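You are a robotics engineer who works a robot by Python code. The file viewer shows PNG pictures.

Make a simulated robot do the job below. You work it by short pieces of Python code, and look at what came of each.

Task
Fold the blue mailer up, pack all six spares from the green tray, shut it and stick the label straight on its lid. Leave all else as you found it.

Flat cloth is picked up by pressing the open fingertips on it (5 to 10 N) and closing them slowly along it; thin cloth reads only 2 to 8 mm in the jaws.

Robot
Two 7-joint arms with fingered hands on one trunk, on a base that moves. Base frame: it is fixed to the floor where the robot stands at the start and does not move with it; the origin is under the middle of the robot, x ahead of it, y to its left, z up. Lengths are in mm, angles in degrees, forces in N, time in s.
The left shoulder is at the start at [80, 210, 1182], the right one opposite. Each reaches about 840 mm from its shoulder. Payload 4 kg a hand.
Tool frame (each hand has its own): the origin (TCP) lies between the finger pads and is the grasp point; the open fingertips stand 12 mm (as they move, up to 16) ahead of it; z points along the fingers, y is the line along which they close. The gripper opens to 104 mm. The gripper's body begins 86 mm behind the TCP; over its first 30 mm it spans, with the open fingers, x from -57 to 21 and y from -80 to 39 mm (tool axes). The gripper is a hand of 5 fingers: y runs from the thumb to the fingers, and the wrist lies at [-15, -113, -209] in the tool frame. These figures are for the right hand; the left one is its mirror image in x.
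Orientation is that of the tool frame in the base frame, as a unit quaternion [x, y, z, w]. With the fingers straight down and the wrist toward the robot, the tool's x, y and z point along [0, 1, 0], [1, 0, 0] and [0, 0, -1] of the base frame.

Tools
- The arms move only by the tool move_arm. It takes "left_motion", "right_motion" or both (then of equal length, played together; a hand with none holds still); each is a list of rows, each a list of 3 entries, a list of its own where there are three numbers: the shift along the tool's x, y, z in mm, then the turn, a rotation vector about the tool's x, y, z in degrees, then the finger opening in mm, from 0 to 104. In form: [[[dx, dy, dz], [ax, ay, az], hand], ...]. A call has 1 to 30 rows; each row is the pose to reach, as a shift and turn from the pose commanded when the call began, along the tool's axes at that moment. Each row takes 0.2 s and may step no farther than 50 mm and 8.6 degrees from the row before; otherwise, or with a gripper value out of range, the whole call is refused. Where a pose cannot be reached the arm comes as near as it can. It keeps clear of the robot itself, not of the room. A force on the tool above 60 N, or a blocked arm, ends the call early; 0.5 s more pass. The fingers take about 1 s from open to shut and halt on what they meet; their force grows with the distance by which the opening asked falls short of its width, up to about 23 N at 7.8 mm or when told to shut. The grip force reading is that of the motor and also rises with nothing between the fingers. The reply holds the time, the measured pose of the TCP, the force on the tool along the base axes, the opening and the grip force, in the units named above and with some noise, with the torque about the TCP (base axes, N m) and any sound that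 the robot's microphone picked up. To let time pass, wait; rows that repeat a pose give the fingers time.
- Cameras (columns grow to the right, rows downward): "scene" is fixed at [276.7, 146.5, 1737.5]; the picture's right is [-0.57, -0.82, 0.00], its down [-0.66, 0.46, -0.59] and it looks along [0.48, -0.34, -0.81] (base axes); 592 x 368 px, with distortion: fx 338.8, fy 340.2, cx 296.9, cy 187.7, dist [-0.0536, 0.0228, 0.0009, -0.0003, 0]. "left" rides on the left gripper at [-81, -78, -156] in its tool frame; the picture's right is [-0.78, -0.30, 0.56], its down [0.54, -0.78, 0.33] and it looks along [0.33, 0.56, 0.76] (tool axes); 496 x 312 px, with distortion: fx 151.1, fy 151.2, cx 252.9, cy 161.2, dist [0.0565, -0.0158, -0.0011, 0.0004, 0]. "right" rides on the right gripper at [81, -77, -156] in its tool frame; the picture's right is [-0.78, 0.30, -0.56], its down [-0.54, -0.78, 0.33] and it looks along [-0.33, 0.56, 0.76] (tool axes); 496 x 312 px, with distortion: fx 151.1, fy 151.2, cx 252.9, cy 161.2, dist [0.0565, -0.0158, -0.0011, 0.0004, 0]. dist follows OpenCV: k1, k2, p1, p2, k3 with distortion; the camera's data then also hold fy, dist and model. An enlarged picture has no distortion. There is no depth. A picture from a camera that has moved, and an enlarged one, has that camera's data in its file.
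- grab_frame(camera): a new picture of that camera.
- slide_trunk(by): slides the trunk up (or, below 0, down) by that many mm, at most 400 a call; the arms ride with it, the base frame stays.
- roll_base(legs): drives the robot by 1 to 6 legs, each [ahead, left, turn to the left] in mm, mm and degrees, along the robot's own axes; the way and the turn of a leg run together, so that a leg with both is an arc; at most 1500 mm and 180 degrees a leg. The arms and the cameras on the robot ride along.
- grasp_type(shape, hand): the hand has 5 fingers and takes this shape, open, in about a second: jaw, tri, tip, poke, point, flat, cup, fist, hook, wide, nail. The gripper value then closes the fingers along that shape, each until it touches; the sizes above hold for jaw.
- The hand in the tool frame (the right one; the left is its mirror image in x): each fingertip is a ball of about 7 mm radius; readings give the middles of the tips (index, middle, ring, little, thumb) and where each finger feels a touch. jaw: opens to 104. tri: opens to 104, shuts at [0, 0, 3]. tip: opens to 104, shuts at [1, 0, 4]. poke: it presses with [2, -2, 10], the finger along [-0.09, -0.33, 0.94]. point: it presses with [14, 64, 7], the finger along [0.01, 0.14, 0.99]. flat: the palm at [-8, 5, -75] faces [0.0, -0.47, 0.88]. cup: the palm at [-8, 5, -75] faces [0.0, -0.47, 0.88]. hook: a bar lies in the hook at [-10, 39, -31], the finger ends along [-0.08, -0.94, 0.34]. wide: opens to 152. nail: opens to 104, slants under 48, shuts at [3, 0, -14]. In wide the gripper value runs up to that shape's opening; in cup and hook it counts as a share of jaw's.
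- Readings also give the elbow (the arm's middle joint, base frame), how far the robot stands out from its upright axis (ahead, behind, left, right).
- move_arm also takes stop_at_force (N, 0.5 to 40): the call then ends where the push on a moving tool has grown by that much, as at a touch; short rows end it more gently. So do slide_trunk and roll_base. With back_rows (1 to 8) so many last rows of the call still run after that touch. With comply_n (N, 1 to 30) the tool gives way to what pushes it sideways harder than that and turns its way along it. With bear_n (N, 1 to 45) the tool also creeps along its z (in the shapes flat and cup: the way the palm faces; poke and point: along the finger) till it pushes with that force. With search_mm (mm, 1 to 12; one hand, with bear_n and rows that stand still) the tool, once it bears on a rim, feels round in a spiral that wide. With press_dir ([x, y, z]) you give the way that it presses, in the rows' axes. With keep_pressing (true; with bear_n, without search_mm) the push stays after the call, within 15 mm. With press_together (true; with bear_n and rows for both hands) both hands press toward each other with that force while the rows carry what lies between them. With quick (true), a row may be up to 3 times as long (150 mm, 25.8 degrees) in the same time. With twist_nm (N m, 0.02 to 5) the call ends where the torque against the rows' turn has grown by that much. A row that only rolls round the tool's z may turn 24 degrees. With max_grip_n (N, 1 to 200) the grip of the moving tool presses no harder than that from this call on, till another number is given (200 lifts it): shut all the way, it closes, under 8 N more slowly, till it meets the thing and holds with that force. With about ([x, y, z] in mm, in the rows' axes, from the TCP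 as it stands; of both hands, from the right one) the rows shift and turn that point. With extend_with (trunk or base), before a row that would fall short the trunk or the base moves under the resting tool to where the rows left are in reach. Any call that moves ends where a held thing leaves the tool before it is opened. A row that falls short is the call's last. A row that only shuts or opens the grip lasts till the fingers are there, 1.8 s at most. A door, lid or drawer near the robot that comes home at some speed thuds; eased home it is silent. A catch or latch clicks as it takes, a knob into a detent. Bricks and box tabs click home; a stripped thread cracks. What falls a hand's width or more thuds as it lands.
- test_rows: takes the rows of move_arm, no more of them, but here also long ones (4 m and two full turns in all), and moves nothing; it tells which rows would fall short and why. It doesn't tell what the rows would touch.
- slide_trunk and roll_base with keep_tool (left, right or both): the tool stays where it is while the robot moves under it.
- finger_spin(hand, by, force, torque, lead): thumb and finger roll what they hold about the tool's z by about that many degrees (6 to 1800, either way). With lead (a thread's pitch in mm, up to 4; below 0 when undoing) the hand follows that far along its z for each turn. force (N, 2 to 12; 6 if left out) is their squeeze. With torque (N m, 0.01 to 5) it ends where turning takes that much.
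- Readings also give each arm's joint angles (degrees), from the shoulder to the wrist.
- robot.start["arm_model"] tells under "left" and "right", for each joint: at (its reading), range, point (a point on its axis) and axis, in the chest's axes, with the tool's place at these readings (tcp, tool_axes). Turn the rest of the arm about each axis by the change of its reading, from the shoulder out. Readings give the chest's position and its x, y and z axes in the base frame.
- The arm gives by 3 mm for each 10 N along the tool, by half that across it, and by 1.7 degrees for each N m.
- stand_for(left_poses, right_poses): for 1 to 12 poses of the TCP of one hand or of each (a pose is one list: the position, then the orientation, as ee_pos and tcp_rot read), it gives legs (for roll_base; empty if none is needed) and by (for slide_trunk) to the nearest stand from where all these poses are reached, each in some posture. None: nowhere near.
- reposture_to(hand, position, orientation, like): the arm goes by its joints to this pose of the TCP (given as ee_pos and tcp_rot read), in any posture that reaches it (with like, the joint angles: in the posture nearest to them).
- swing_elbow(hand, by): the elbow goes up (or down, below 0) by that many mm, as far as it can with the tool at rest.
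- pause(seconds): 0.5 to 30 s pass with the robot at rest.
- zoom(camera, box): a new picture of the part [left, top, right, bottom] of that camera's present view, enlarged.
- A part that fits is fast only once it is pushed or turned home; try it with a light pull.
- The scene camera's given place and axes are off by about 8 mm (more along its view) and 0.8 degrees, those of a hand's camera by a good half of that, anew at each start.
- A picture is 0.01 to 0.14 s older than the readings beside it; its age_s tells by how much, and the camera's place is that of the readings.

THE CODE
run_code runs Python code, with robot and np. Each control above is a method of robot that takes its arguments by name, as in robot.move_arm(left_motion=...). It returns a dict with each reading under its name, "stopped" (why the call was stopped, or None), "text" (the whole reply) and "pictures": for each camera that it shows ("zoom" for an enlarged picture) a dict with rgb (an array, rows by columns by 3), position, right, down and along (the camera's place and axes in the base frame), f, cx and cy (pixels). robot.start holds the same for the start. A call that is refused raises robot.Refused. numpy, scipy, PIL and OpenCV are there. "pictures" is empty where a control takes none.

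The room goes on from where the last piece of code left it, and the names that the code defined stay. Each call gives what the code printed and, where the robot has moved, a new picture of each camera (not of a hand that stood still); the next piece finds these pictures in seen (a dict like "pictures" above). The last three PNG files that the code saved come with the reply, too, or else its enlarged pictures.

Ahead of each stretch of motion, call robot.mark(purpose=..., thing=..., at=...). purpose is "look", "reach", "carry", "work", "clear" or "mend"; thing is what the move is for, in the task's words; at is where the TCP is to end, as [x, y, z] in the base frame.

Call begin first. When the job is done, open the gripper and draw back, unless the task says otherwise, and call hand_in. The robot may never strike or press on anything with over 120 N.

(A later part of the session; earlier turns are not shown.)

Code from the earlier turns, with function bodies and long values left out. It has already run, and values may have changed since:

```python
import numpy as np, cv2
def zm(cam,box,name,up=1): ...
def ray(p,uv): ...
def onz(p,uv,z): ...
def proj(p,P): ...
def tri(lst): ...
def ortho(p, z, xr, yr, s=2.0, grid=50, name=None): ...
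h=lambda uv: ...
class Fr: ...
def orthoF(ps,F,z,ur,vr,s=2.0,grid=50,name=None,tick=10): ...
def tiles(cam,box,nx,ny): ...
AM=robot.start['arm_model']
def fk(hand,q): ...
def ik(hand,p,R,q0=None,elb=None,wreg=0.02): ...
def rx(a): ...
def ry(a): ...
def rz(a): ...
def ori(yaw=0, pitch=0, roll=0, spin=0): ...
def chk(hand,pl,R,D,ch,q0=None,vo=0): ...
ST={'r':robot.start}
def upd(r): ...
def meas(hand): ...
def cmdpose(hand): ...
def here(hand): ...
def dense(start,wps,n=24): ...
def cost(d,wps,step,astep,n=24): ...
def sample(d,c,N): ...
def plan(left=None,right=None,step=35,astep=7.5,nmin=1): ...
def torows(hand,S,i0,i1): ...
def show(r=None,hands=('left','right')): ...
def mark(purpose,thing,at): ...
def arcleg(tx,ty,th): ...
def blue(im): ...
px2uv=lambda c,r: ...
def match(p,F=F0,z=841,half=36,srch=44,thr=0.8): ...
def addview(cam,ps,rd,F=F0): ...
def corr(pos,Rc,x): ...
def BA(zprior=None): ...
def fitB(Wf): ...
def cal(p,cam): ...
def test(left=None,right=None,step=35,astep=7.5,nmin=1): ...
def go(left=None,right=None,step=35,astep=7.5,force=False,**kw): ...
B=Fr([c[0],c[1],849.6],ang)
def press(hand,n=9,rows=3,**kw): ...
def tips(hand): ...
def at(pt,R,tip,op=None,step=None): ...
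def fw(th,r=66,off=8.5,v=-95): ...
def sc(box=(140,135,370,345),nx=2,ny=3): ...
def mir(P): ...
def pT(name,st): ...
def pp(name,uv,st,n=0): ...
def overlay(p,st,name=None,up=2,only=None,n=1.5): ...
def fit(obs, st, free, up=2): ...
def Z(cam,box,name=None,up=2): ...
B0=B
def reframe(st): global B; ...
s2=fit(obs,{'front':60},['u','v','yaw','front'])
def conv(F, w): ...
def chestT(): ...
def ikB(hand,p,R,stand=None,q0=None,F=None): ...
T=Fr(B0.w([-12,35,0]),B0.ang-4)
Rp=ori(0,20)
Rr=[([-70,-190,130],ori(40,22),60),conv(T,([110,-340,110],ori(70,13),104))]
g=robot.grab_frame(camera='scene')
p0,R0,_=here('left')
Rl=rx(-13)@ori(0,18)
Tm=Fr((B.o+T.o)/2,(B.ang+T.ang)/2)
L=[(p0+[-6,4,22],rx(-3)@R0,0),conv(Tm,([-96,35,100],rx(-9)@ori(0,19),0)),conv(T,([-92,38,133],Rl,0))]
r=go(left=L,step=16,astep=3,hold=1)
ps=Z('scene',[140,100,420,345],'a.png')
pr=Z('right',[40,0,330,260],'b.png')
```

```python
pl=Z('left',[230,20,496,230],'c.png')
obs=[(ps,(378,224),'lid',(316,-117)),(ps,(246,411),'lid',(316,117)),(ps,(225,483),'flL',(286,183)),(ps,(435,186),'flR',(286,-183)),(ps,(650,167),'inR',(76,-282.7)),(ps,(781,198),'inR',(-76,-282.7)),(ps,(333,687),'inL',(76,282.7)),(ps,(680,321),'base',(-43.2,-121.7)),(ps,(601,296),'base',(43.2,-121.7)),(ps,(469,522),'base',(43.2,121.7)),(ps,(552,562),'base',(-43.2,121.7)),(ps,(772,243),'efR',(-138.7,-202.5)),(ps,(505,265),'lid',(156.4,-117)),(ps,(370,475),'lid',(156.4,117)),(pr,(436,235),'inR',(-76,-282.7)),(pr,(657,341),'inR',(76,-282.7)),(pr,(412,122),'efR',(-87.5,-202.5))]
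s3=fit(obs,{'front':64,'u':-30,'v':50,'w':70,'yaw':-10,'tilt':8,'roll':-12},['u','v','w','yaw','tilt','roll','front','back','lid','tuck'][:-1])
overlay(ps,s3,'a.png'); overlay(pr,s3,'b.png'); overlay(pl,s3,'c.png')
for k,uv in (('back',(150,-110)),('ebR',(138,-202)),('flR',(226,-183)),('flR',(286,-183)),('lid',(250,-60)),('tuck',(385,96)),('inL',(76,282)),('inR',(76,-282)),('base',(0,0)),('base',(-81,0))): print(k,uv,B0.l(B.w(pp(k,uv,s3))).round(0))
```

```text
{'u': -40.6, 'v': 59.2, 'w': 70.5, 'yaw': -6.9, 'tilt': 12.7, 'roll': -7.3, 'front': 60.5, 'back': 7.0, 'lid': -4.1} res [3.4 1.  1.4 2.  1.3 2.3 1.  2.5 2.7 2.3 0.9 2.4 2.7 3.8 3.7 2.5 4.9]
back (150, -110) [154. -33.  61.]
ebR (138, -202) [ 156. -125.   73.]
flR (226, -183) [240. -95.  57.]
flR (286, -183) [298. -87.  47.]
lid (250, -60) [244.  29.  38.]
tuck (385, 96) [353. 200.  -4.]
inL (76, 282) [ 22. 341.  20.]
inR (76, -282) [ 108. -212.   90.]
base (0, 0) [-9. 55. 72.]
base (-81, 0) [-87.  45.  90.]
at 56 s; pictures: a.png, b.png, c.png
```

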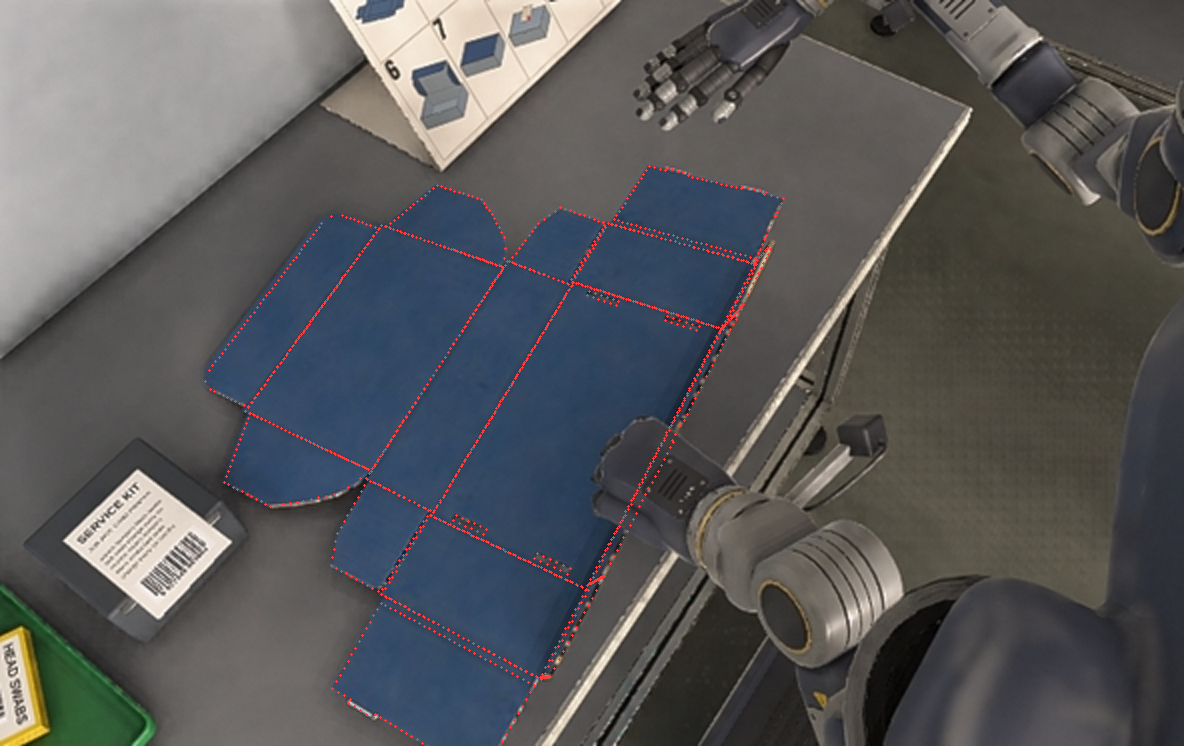

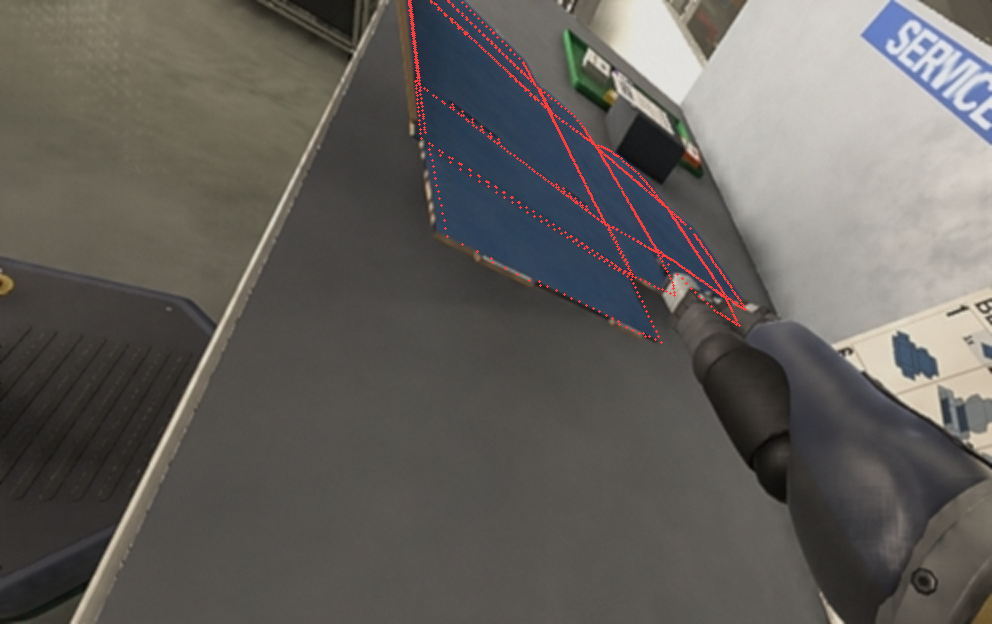

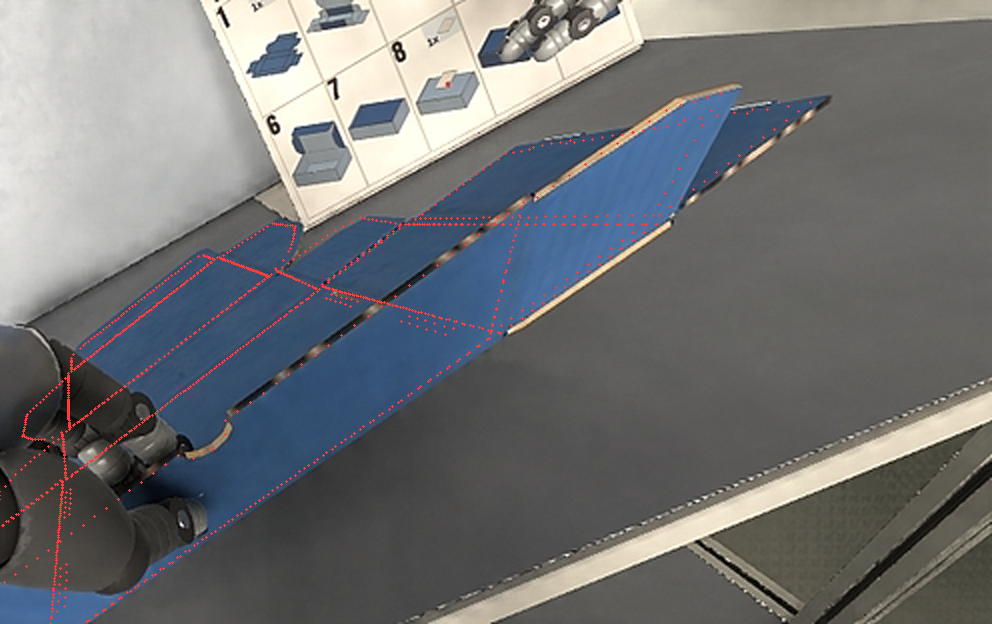

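```python
FT=np.array(ST['r']['right_fingertips']); print(FT)
THF=FT[4]
def flatR(yaw,tilt=0,roll=0): return rz(yaw)@ry(tilt)@rx(-roll)@ori(0,28)
def bw(th,r=85,off=9.0,v=-108):
    a=np.radians(th); return np.array([81.3+r*np.cos(a)+off*np.sin(a),v,1.5+r*np.sin(a)-off*np.cos(a)])
T=Fr(B0.w([-10,50,0]),B0.ang+0)
pl_,Rl_,_=here('left'); pr_,Rr_,_=here('right')
for stand in ((-445,-70,25,1232),(-445,-60,30,1210),(-445,-90,25,1200)):
    print(stand)
    print(' L now',ikB('left',pl_,Rl_,stand)); print(' R now',ikB('right',pr_,Rr_,stand))
    print(' L hold',ikB('left',[-16,45,12],ry(-30)@ori(-90),stand,F=T)); print(' L pinch',ikB('left',[-82,25,45],ori(0,0),stand,F=T))
    for nm,pt,R in (('pre',[168,-260,25],flatR(80,3)),('in',[168,-108,25],flatR(88,2)),('90',bw(90),flatR(93,8,10)),('170',bw(170),flatR(85,15,30))):
        print(' R',nm,ikB('right',np.array(pt)-R@THF,R,stand,F=T))
    for nm,pt,R in (('side',[0,-330,20],ori(90,28)),('roll',[0,-125,35],ori(90,0)),('ear',[-100,-180,45],ori(30,0))):
        print(' R',nm,ikB('right',pt,R,stand,F=T))
print((flatR(85,15,30)@(FT-THF).T).T.round(0))
```

```text
[[ 11.4  93.1 -21.2]
 [-11.1 104.6 -18.8]
 [-33.1  97.8 -23.6]
 [-55.3  76.2 -36.1]
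 [ 40.8  56.8 -47.1]]
(-445, -70, 25, 1232)
 L now err 0/0 mg 17 q [-22, -2, -6, 130, 8, -73, 8] wristC [246, 118, -98] elbC [49, 225, -299]
 R now err 0/0 mg 14 q [92, 38, -43, 89, 79, -101, -66] wristC [260, -554, -97] elbC [59, -384, -243]
 L hold err 0/0 mg 33 q [1, 18, -21, 90, 46, -82, -100] wristC [414, 114, -182] elbC [154, 219, -290]
 L pinch err 0/0 mg 30 q [-29, 8, -11, 114, -8, -85, 13] wristC [285, 44, -128] elbC [97, 204, -300]
 R pre err 0/0 mg 21 q [59, 53, -47, 23, 99, -86, -111] wristC [405, -596, -282] elbC [183, -414, -192]
 R in err 0/0 mg 26 q [42, 49, -42, 28, 97, -78, -105] wristC [500, -469, -286] elbC [229, -365, -208]
 R 90 err 0/0 mg 38 q [64, 42, -60, 71, 90, -77, -89] wristC [442, -426, -193] elbC [146, -389, -231]
 R 170 err 0/0 mg 30 q [62, 1, -31, 101, 52, -85, -108] wristC [314, -352, -219] elbC [64, -206, -300]
 R side err 0/0 mg 19 q [-68, -46, 94, 76, 110, -96, -100] wristC [235, -560, -231] elbC [-20, -402, -209]
 R roll err 0/0 mg 27 q [80, 43, -89, 107, 70, -76, -44] wristC [358, -298, -138] elbC [93, -415, -218]
 R ear err 0/0 mg 5 q [30, -38, -13, 142, 8, -72, -27] wristC [166, -221, -128] elbC [-97, -114, -225]
(-445, -60, 30, 1210)
 L now err 0/0 mg 19 q [-24, 6, -12, 128, 6, -78, 12] wristC [250, 88, -76] elbC [91, 209, -300]
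 R now err 0/0 mg 8 q [97, 40, -38, 88, 80, -107, -65] wristC [205, -583, -75] elbC [44, -388, -239]
 L hold err 0/0 mg 34 q [-2, 24, -28, 89, 49, -81, -95] wristC [418, 69, -160] elbC [185, 217, -280]
 L pinch err 0/0 mg 26 q [-35, 14, -11, 111, -7, -89, 14] wristC [282, 10, -106] elbC [125, 183, -295]
 R pre err 0/0 mg 26 q [71, 53, -51, 30, 101, -89, -108] wristC [347, -638, -260] elbC [138, -433, -192]
 R in err 0/0 mg 35 q [56, 47, -47, 38, 98, -80, -100] wristC [452, -519, -264] elbC [184, -392, -213]
 R 90 err 0/0 mg 33 q [74, 41, -59, 76, 90, -82, -86] wristC [398, -472, -171] elbC [113, -396, -233]
 R 170 err 0/0 mg 22 q [64, 1, -22, 105, 53, -93, -108] wristC [277, -387, -197] elbC [65, -200, -300]
 R side err 0/0 mg 16 q [-60, -49, 95, 77, 113, -99, -100] wristC [180, -587, -209] elbC [-51, -396, -198]
 R roll err 0/0 mg 19 q [87, 27, -73, 112, 61, -96, -51] wristC [325, -336, -116] elbC [67, -342, -269]
 R ear err 5/1 mg 1 q [97, 85, -146, 146, -3, -55, 84] wristC [145, -248, -110] elbC [30, -506, -8]
(-445, -90, 25, 1200)
 L now err 0/0 mg 14 q [-17, 4, -6, 133, 12, -82, 6] wristC [254, 137, -66] elbC [82, 211, -301]
 R now err 0/0 mg 15 q [92, 42, -46, 93, 83, -100, -58] wristC [268, -536, -65] elbC [58, -399, -232]
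 L hold err 0/0 mg 30 q [12, 23, -32, 93, 51, -85, -96] wristC [423, 132, -150] elbC [177, 243, -282]
 L pinch err 0/0 mg 23 q [-27, 11, -8, 117, -5, -92, 9] wristC [293, 62, -96] elbC [114, 195, -298]
 R pre err 0/0 mg 31 q [63, 51, -50, 36, 100, -84, -102] wristC [414, -578, -250] elbC [165, -416, -199]
 R in err 0/0 mg 35 q [44, 48, -44, 37, 97, -77, -97] wristC [508, -451, -254] elbC [222, -368, -210]
 R 90 err 0/0 mg 38 q [62, 44, -60, 75, 91, -77, -82] wristC [450, -408, -161] elbC [156, -395, -222]
 R 170 err 0/0 mg 30 q [63, 4, -38, 105, 52, -85, -100] wristC [323, -334, -187] elbC [69, -219, -300]
 R side err 0/0 mg 20 q [-68, -46, 96, 83, 110, -95, -93] wristC [244, -542, -199] elbC [-21, -400, -210]
 R roll err 0/0 mg 34 q [73, 47, -85, 109, 72, -77, -37] wristC [366, -279, -106] elbC [122, -425, -205]
 R ear err 0/0 mg 1 q [82, 70, -132, 146, 9, -74, 75] wristC [175, -203, -96] elbC [103, -495, -91]
[[32. 43. -2.]
 [51. 55.  9.]
 [69. 49. 22.]
 [86. 26. 40.]
 [ 0.  0.  0.]]
at 56 s; pictures: none, as the robot has not moved
```

```python
tgt=B0.w([-445,-80,0]); leg=arcleg(tgt[0],tgt[1],B0.ang+22); print(leg)
mark('reach','blue mailer lid',B.l(ST['r']['right_ee_pos']))
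r=upd(robot.roll_base(legs=[leg],keep_tool='both')); show(); print(r['robot x, y, heading'],B0.l([*r['robot x, y, heading'][:2],0]),r['chest position'])
```

```text
[-16.6, -75.5, 21.86]
t=59.4 stopped=None
 left: p=[-123.5, 104.9, 130.1] F=[0.2, 0.3, -0.5] gap=0.1 grip=23.2 q=[-23, -4, -1, 133, 9, -73, 7] elb=[-488.0, 270.0, 82.0]
 right: p=[-47.2, -317.1, 106.7] F=[-0.1, -0.2, 0.2] gap=0.0 grip=0.1 q=[88, 39, -46, 90, 80, -99, -64] elb=[-374.0, -335.0, 140.0]
  | left_touch: [[-6.9, 2.8, 4.0], [11.3, -1.5, 4.1], [27.2, -3.8, -0.7], -, [-0.1, -2.5, 2.8]]
[278.1, -320.2, 41.3] [-447.78247428  -75.59294901 -849.6       ] [282.3, -320.8, 1231.9]
at 59 s; pictures: scene
```

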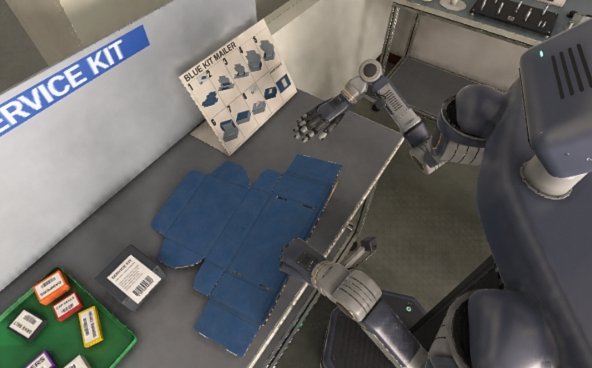

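```python
p0,R0,_=here('left')
Rq=flatR(80,2)
L=[(p0+[0,-2,2],rz(-9)@rx(-5)@R0,0)]
Rr=[conv(T,at([160,-320,110],flatR(74,8),THF)),conv(T,at([168,-275,24],Rq,THF))]
mark('reach','blue mailer lid',Rr[-1][0])
r=go(L,Rr,step=25)
print(T.l(B.w(tips('right'))).round(0))
ps=Z('scene',[140,100,420,360],'a.png'); pr=Z('right',[40,0,330,260],'b.png'); pl=Z('left',[230,20,496,230],'c.png')
```

```text
t=62.4 stopped=None
 left: p=[-124.6, 102.6, 133.1] F=[0.8, -1.4, -0.8] gap=0.1 grip=23.5 q=[-18, -3, 5, 130, 30, -75, -6] elb=[-481.0, 260.0, 82.0]
 right: p=[75.8, -298.0, -43.2] F=[-0.1, -0.1, 0.3] gap=0.0 grip=0.1 q=[54, 52, -38, 21, 92, -88, -112] elb=[-243.0, -330.0, 183.0]
  | left_touch: [[-7.0, 3.3, 4.2], [9.2, -1.6, 4.0], [25.7, -5.7, -0.9], -, [1.2, -2.6, 2.6]]
  | left joints allow a turn about the tool's z of: [230.0, -70.0]
  | right joints allow a turn about the tool's z of: [230.0, -10.0]
[[ 203. -237.   16.]
 [ 227. -230.   19.]
 [ 247. -242.   21.]
 [ 265. -270.   23.]
 [ 166. -275.   24.]]
at 62 s; pictures: scene, right, left, a.png, b.png, c.png
```

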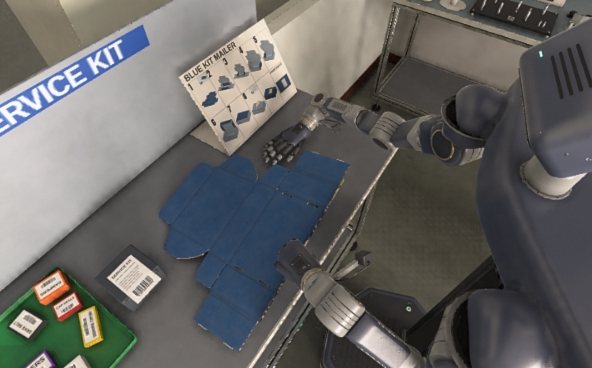

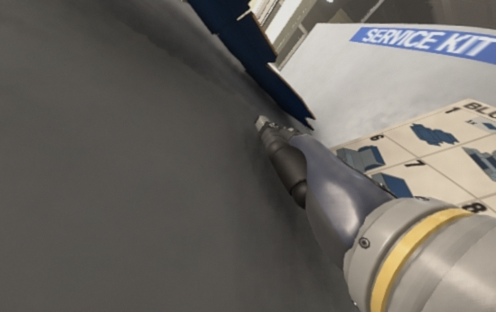

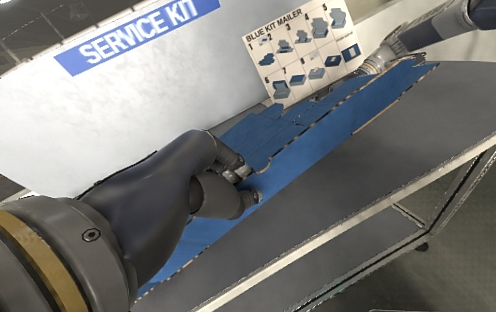

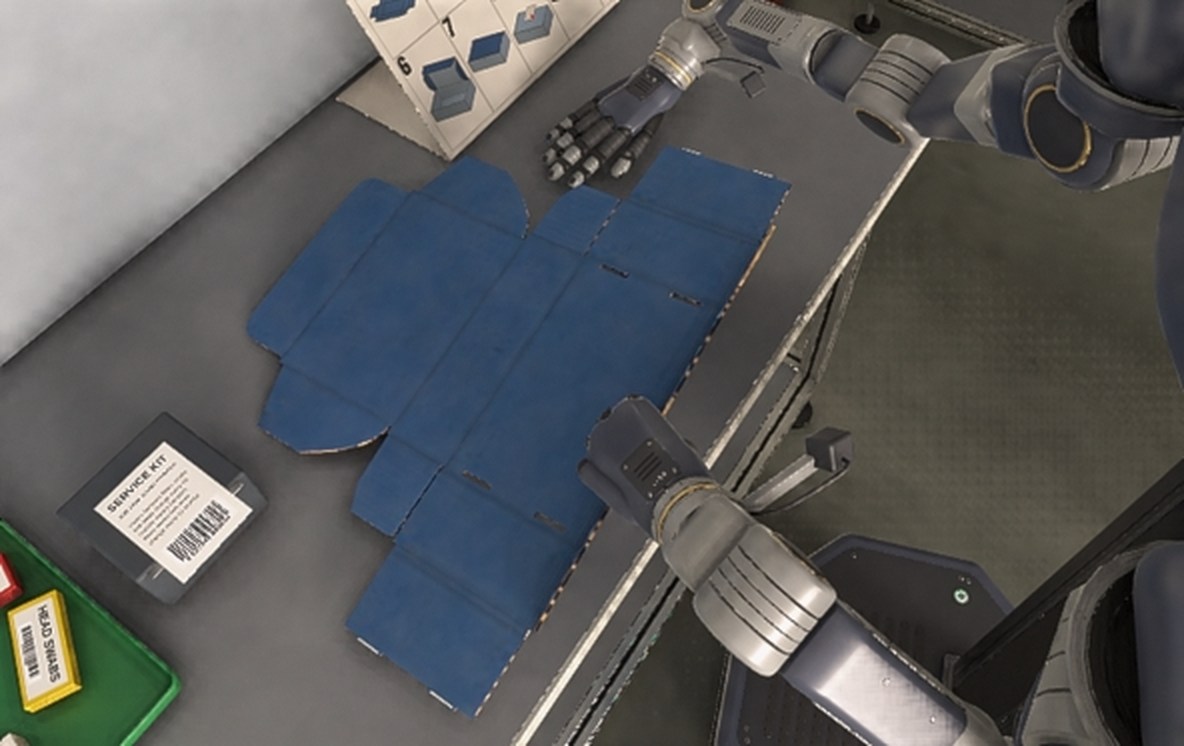

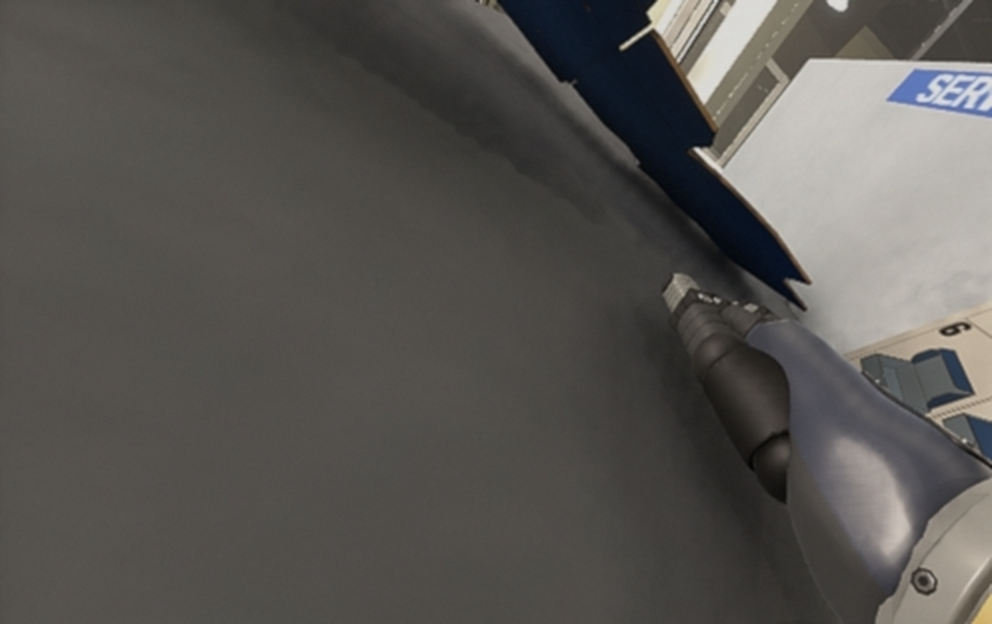

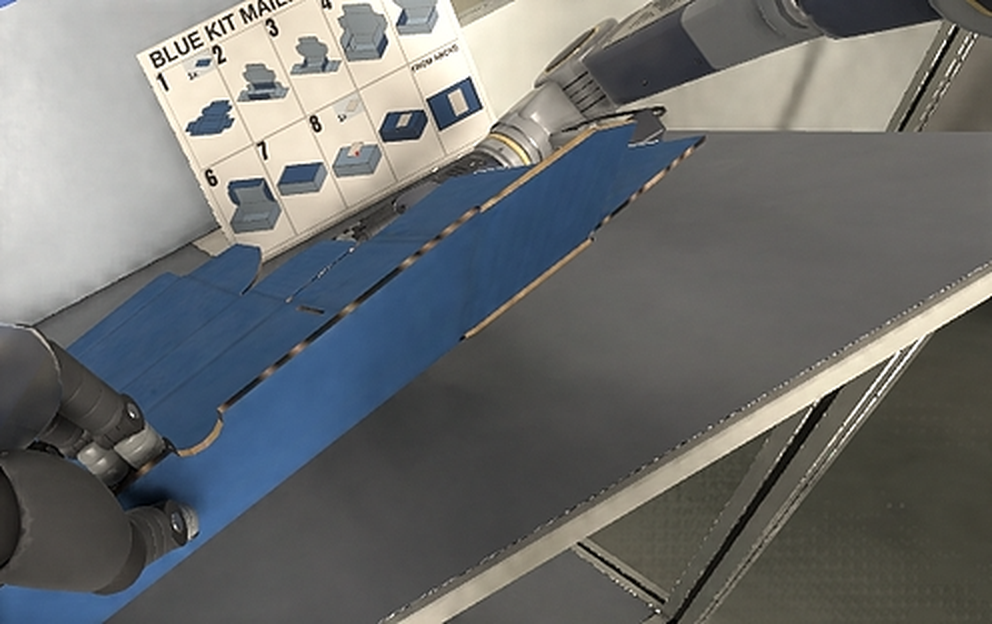

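```python
obs=[(ps,(412,192),'lid',(316,-117)),(ps,(281,357),'lid',(316,117)),(ps,(259,425),'flL',(286,183)),(ps,(468,156),'flR',(286,-183)),(ps,(667,148),'inR',(76,-282.7)),(ps,(790,185),'inR',(-76,-282.7)),(ps,(346,623),'inL',(76,282.7)),(ps,(474,716),'inL',(-76,282.7)),(ps,(685,299),'base',(-43.2,-121.7)),(ps,(614,271),'base',(43.2,-121.7)),(ps,(477,479),'base',(43.2,121.7)),(ps,(548,520),'base',(-43.2,121.7)),(ps,(774,227),'efR',(-138.7,-202.5)),(ps,(526,236),'lid',(156.4,-117)),(ps,(389,428),'lid',(156.4,117)),(pr,(810,281),'flR',(286,-183)),(pr,(716,132),'ebR',(138.7,-202.5)),(pl,(703,138),'inR',(-76,-282.7)),(pl,(466,338),'front',(-83,-125))]
s3=fit(obs,s3,['u','v','w','yaw','tilt','roll','front','back','lid'])
overlay(ps,s3,'a.png'); overlay(pr,s3,'b.png')
for k,uv in (('back',(150,-110)),('ebR',(138,-202)),('flR',(226,-183)),('flR',(286,-183)),('lid',(250,-60)),('tuck',(385,96)),('inL',(76,282)),('inR',(76,-282)),('base',(0,0)),('base',(-81,0))): print(k,uv,B0.l(B.w(pp(k,uv,s3))).round(0))
print(B.ang+s3['yaw']-B0.ang)
```

```text
{'u': -42.1, 'v': 51.1, 'w': 73.8, 'yaw': -11.4, 'tilt': 13.1, 'roll': -9.8, 'front': 61.4, 'back': 6.4, 'lid': -1.2} res [3.  2.6 0.8 1.1 1.  1.5 0.8 1.7 1.5 1.4 1.1 2.  1.6 2.9 4.4 3.8 0.6 0.8
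 5.2]
back (150, -110) [148. -53.  67.]
ebR (138, -202) [ 144. -144.   84.]
flR (226, -183) [ 230. -120.   69.]
flR (286, -183) [ 289. -116.   60.]
lid (250, -60) [243.   3.  45.]
tuck (385, 96) [363. 164.   0.]
inL (76, 282) [ 42. 328.  11.]
inR (76, -282) [  90. -226.  105.]
base (0, 0) [-8. 47. 75.]
base (-81, 0) [-87.  43.  94.]
2.700000000000003
at 62 s; pictures: a.png, b.png
```

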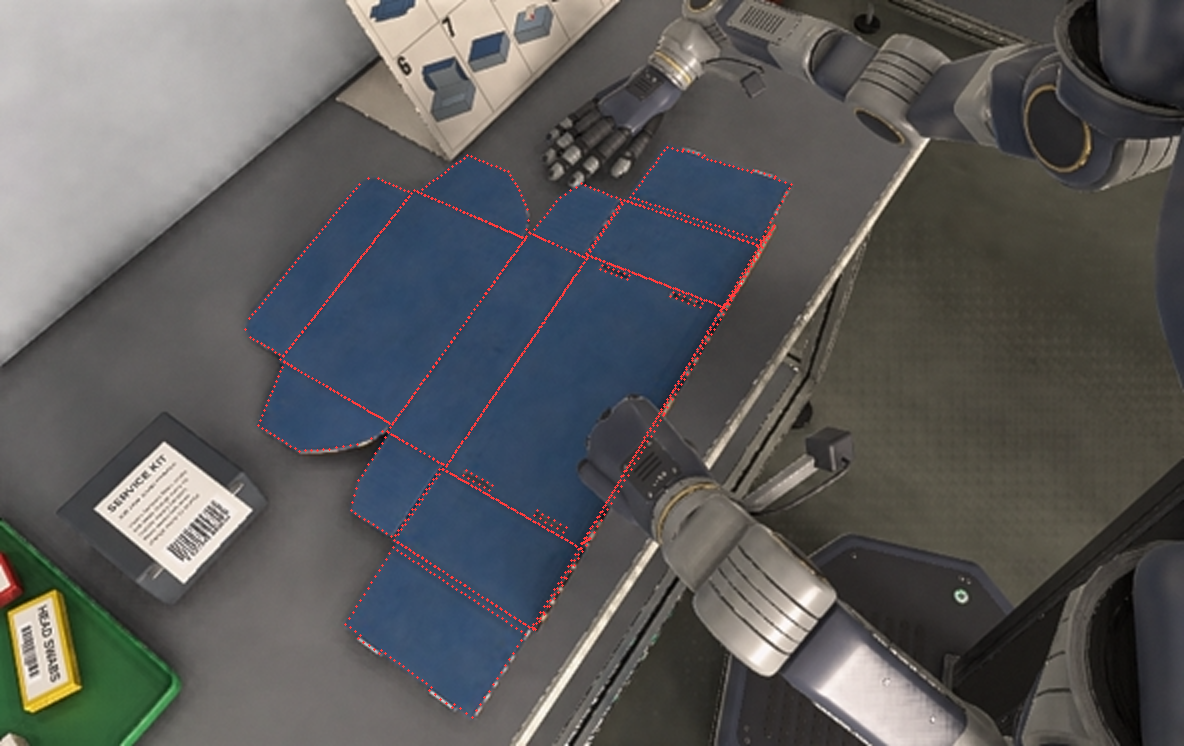

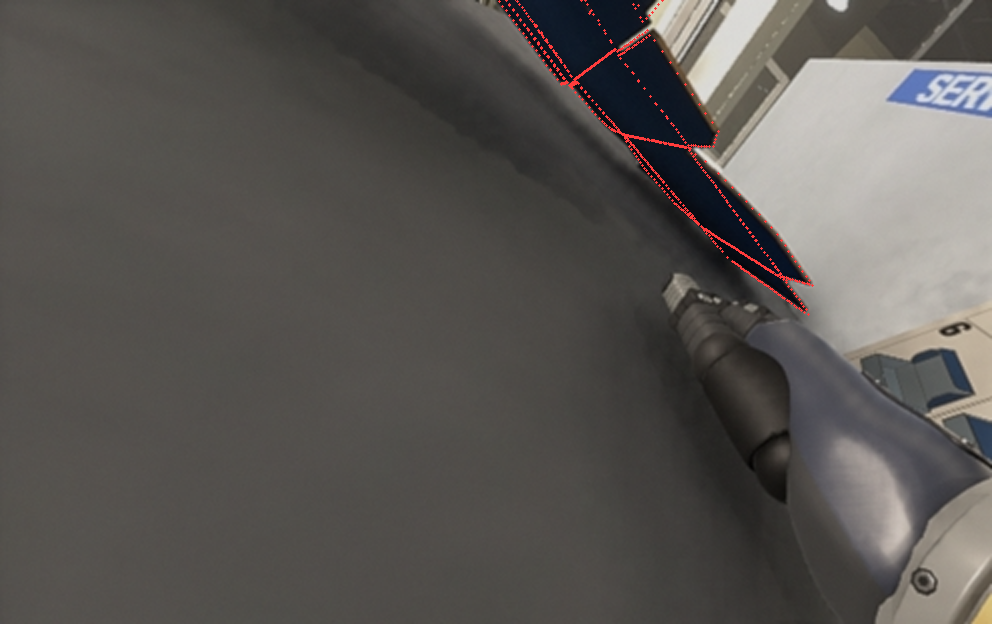

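```python
def follow(hand,panel,s_old,s_new,op=None):
    p,R,_=here(hand); Ra,ta=pT(panel,s_old); Rb,tb=pT(panel,s_new); M=Rb@Ra.T
    return (M@(p-ta)+tb, M@R, op)
fc=pp('base',(-81.3,0),s3); yw=s3['yaw']
c=fc[:2]+81.3*np.array([np.cos(np.radians(yw)),np.sin(np.radians(yw))])
sN={'u':c[0],'v':c[1],'yaw':yw,'front':72,'roll':1.5}
Lt=follow('left','front',s3,sN,0); Lw=(B.w(Lt[0]),B.R@Lt[1])
st=reframe({'u':c[0],'v':c[1],'yaw':yw,'front':64}); print(B0.l(B.o),B.ang-B0.ang)
Lt=(B.l(Lw[0]),B.R.T@Lw[1],0); print(Lt[0],Lt[1].round(2))
Rq=flatR(87,2)
Rr=[at([168,-190,23],flatR(84,2),THF),at([168,-108,23],Rq,THF)]
mark('reach','blue mailer lid',Rr[-1][0])
r=go(right=Rr,step=22)
mark('carry','blue mailer',Lt[0])
r=go(left=[(Lt[0]+[0,0,2],Lt[1],0)],step=16,astep=3)
print(tips('right'))
ps=Z('scene',[140,100,420,360],'a.png'); pr=Z('right',[40,0,400,260],'b.png'); pl=Z('left',[230,20,496,230],'c.png')
```

```text
[-6.17099184 47.22358694  0.        ] 2.700000000000003
[-93.87287504  26.45044291  46.23420424] [[ 0.3   0.91  0.28]
 [ 0.95 -0.25 -0.2 ]
 [-0.11  0.32 -0.94]]
t=64.9 stopped=None
 left: p=[-93.1, 34.3, 133.2] F=[0.4, 0.2, -1.0] gap=0.1 grip=23.1 q=[-18, -3, 5, 130, 30, -75, -6] elb=[-474.0, 118.0, 82.0]
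 right: p=[207.1, -139.5, -43.9] F=[-1.1, 0.5, -0.2] gap=0.0 grip=0.2 q=[32, 55, -38, 16, 99, -79, -110] elb=[-74.0, -338.0, 193.0]
  | left_touch: [[-6.6, 2.7, 4.6], [10.4, -1.5, 3.7], [27.4, -5.0, -2.0], -, [0.0, -2.4, 3.8]]
  | right joints allow a turn about the tool's z of: [210.0, 0.0]
t=66.5 stopped=None
 left: p=[-93.0, 26.7, 47.8] F=[-0.2, 0.7, 0.8] gap=0.1 grip=22.7 q=[-22, -14, -1, 122, 19, -54, -14] elb=[-534.0, 124.0, 96.0]
 right: p=[206.8, -139.8, -44.4] F=[0.5, 0.1, -1.4] gap=0.0 grip=0.1 q=[32, 55, -38, 16, 99, -79, -110] elb=[-74.0, -338.0, 193.0]
  | left_touch: [[-6.8, 2.3, 4.5], [9.9, -1.1, 5.4], [26.7, -5.8, -0.3], -, [0.3, -3.8, 2.0]]
  | left joints allow a turn about the tool's z of: [290.0, -90.0]
[[ 199.4  -65.3   15.8]
 [ 222.4  -55.1   18.7]
 [ 244.   -64.4   20. ]
 [ 264.9  -90.4   21.5]
 [ 167.8 -107.7   23.1]]
at 66 s; pictures: scene, right, left, a.png, b.png, c.png
```

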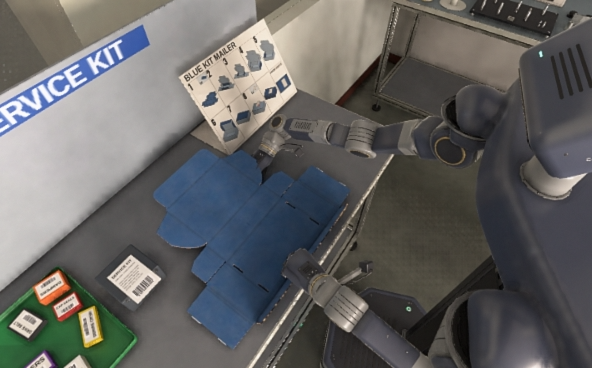

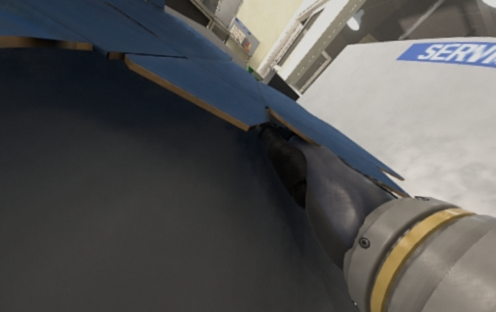

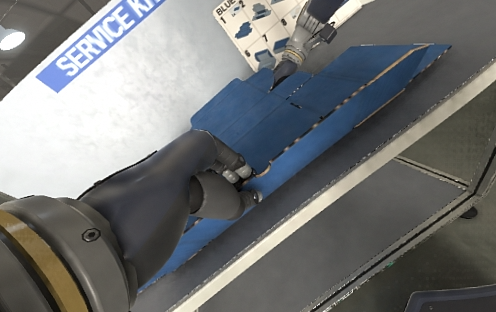

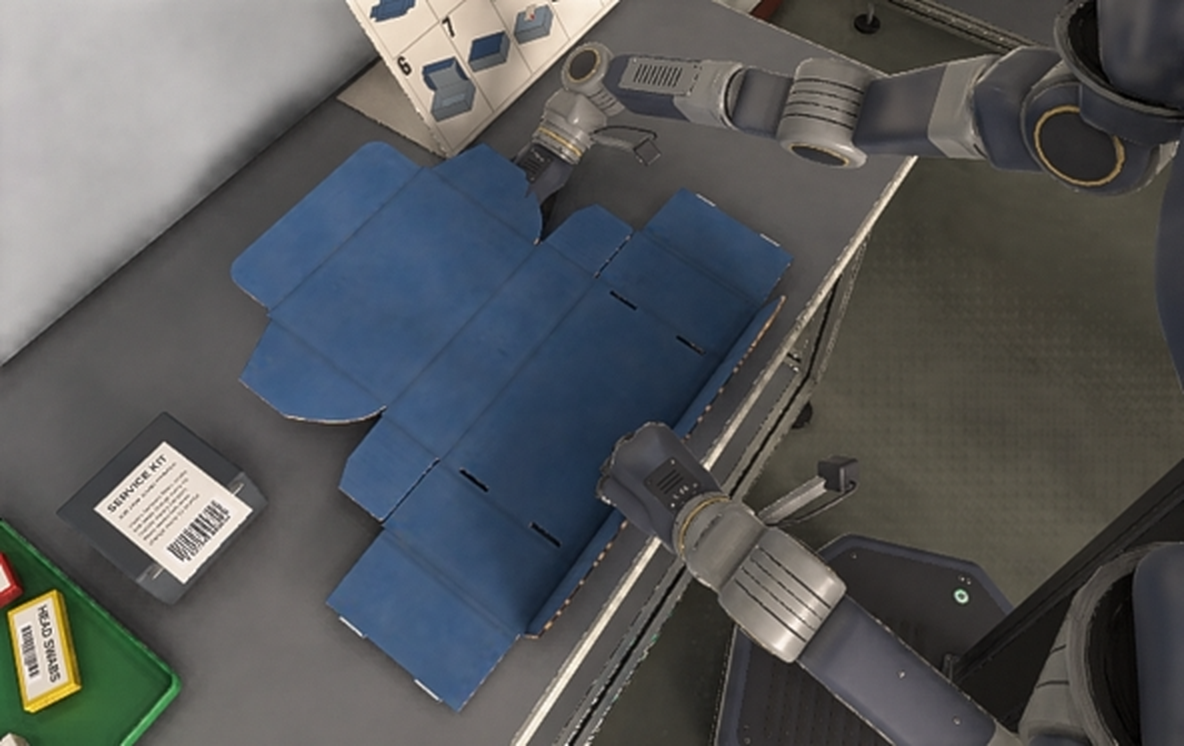

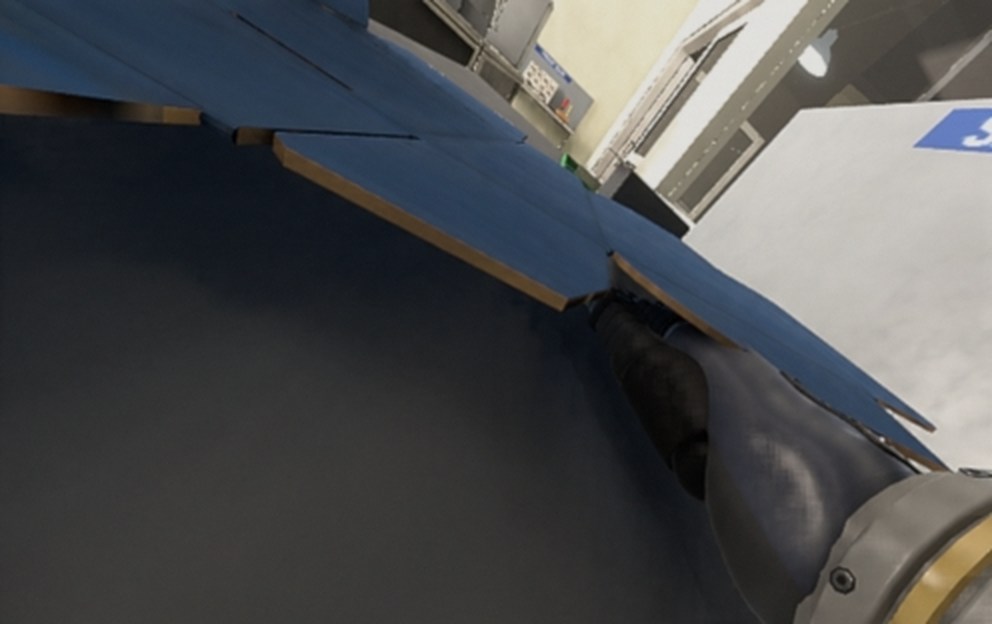

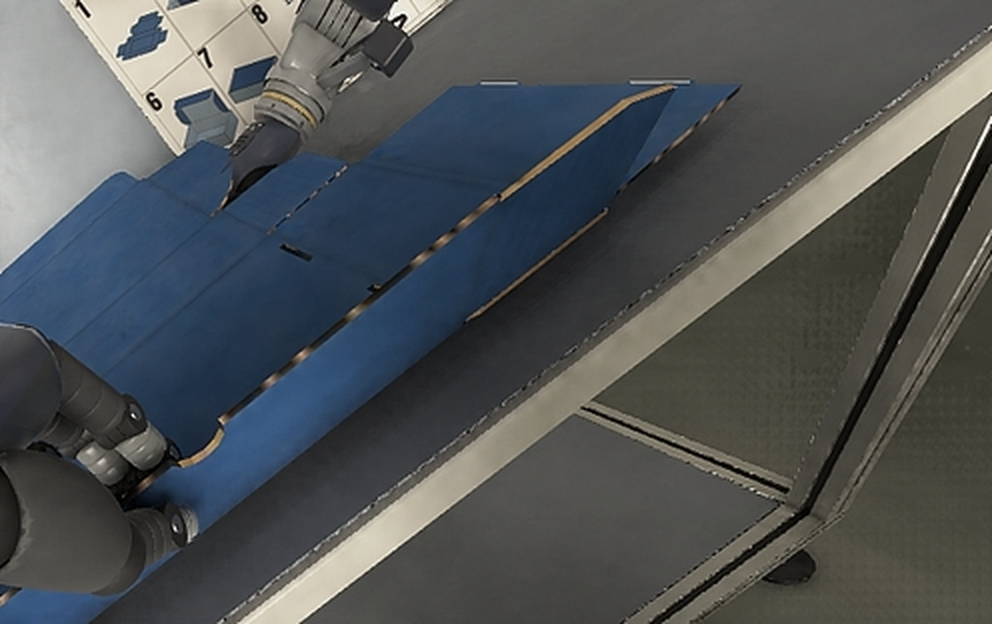

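```python
p0,R0,_=here('left')
Rh=ry(-33)@ori(-90,-1.5)
L=[(p0,R0,26),(p0-R0[:,2]*62,R0,50),([-55,40,105],ry(-25)@ori(-55,3),85),([-25,45,48],Rh,104)]
print(test(L+[([-20,45,12],Rh,104)]))
mark('reach','blue mailer base',[-20,45,14])
r=go(left=L)
ps=Z('scene',[140,100,420,360],'a.png'); pl=Z('left',[190,0,496,312],'c.png')
```

```text
(True, '15 rows: every row is in reach')
t=70.6 stopped=None
 left: p=[-26.0, 45.7, 49.1] F=[-0.3, -0.1, 0.3] gap=103.0 grip=0.1 q=[-16, 14, 3, 103, 38, -88, -99] elb=[-389.0, 124.0, 83.0]
 right: p=[207.2, -139.8, -44.7] F=[0.4, -0.8, -0.6] gap=0.0 grip=0.0 q=[32, 54, -38, 16, 99, -79, -110] elb=[-73.0, -338.0, 198.0]
  | left joints allow a turn about the tool's z of: [210.0, -70.0]
at 71 s; pictures: scene, left, a.png, c.png
```

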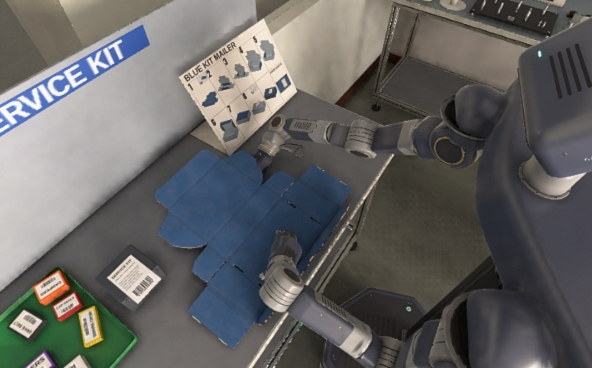

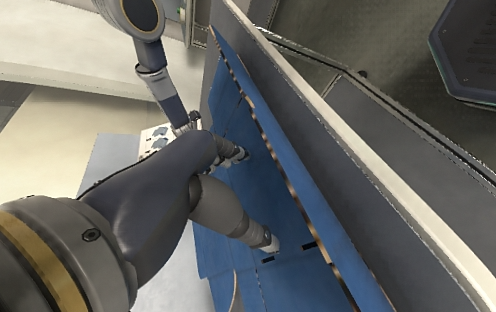

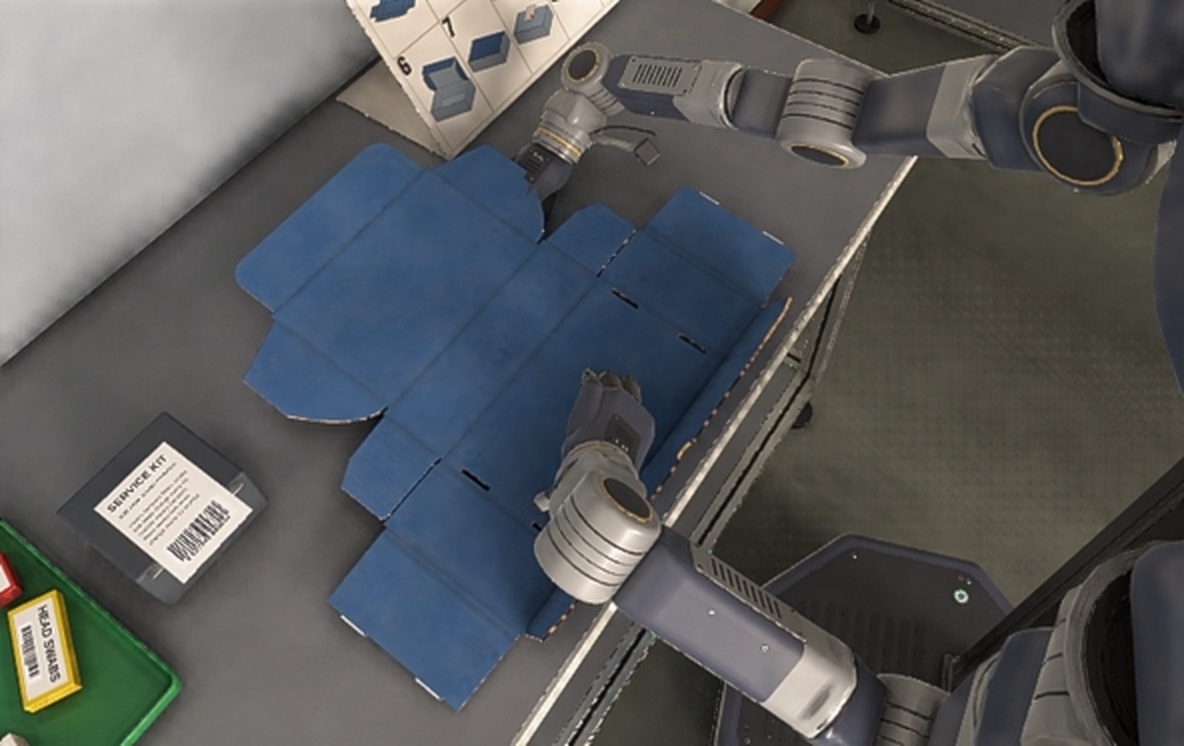

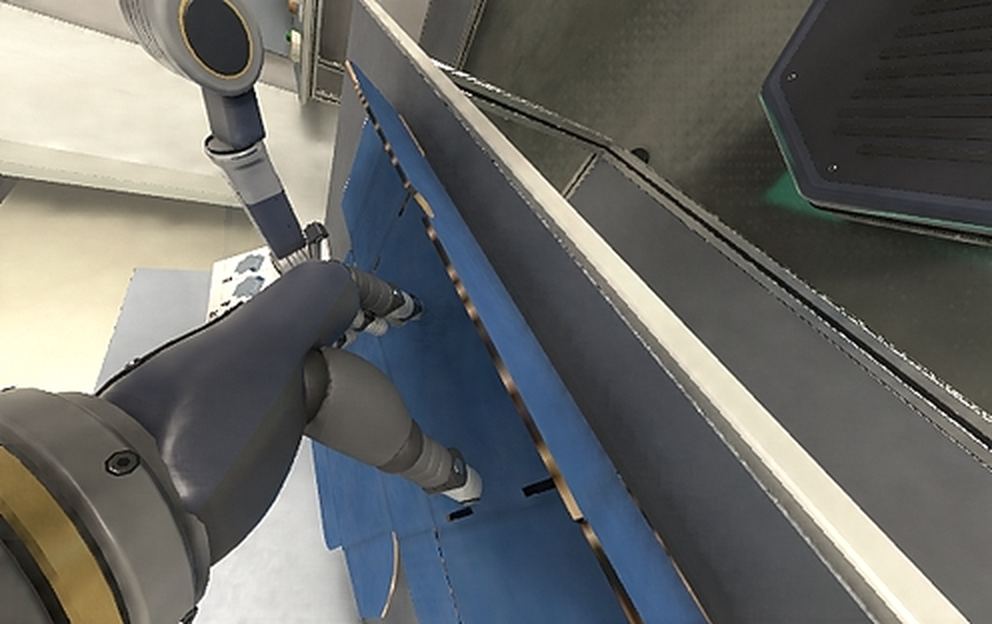

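```python
def pdir(hand,d):
    return (here(hand)[1].T@np.array(d,float)).round(3).tolist()
mark('work','blue mailer base',[-22,45,12])
r=go(left=[([-23,45,16],Rh,104)],step=9,quiet=True)
r=press('left',22,rows=4,press_dir=pdir('left',[0,0,-1])); print(r['left_fingertips'])
ps=Z('scene',[140,100,420,360],'a.png'); pr=Z('right',[40,0,400,260],'b.png'); pl=Z('left',[190,0,496,312],'c.png')
overlay(ps,dict(front=64,back=25),'a.png');overlay(pr,dict(front=64,back=25),'b.png');
```

```text
t=73.2 stopped=None
 left: p=[-22.8, 44.8, 11.6] F=[0.3, 2.0, 17.1] gap=104.1 grip=0.1 q=[-16, 10, 3, 98, 41, -81, -104] elb=[-406.0, 122.0, 84.0]
  | left_mean force: [-2.99, 3.78, 14.47]
  | left_still pressing with: 22
  | left_touch: [[-7.1, 66.5, 5.0], -, -, -, [-3.2, -60.0, 6.6]]
  | right_mean force: [-0.04, -0.39, -3.5]
  | left joints allow a turn about the tool's z of: [210.0, -70.0]
[[-4.5, 60.5, 2.3], [10.9, 58.7, 4.0], [28.3, 60.2, 1.0], [42.3, 54.5, -16.9], [0.8, -60.0, 0.8]]
at 73 s; pictures: scene, left, c.png, a.png, b.png
```

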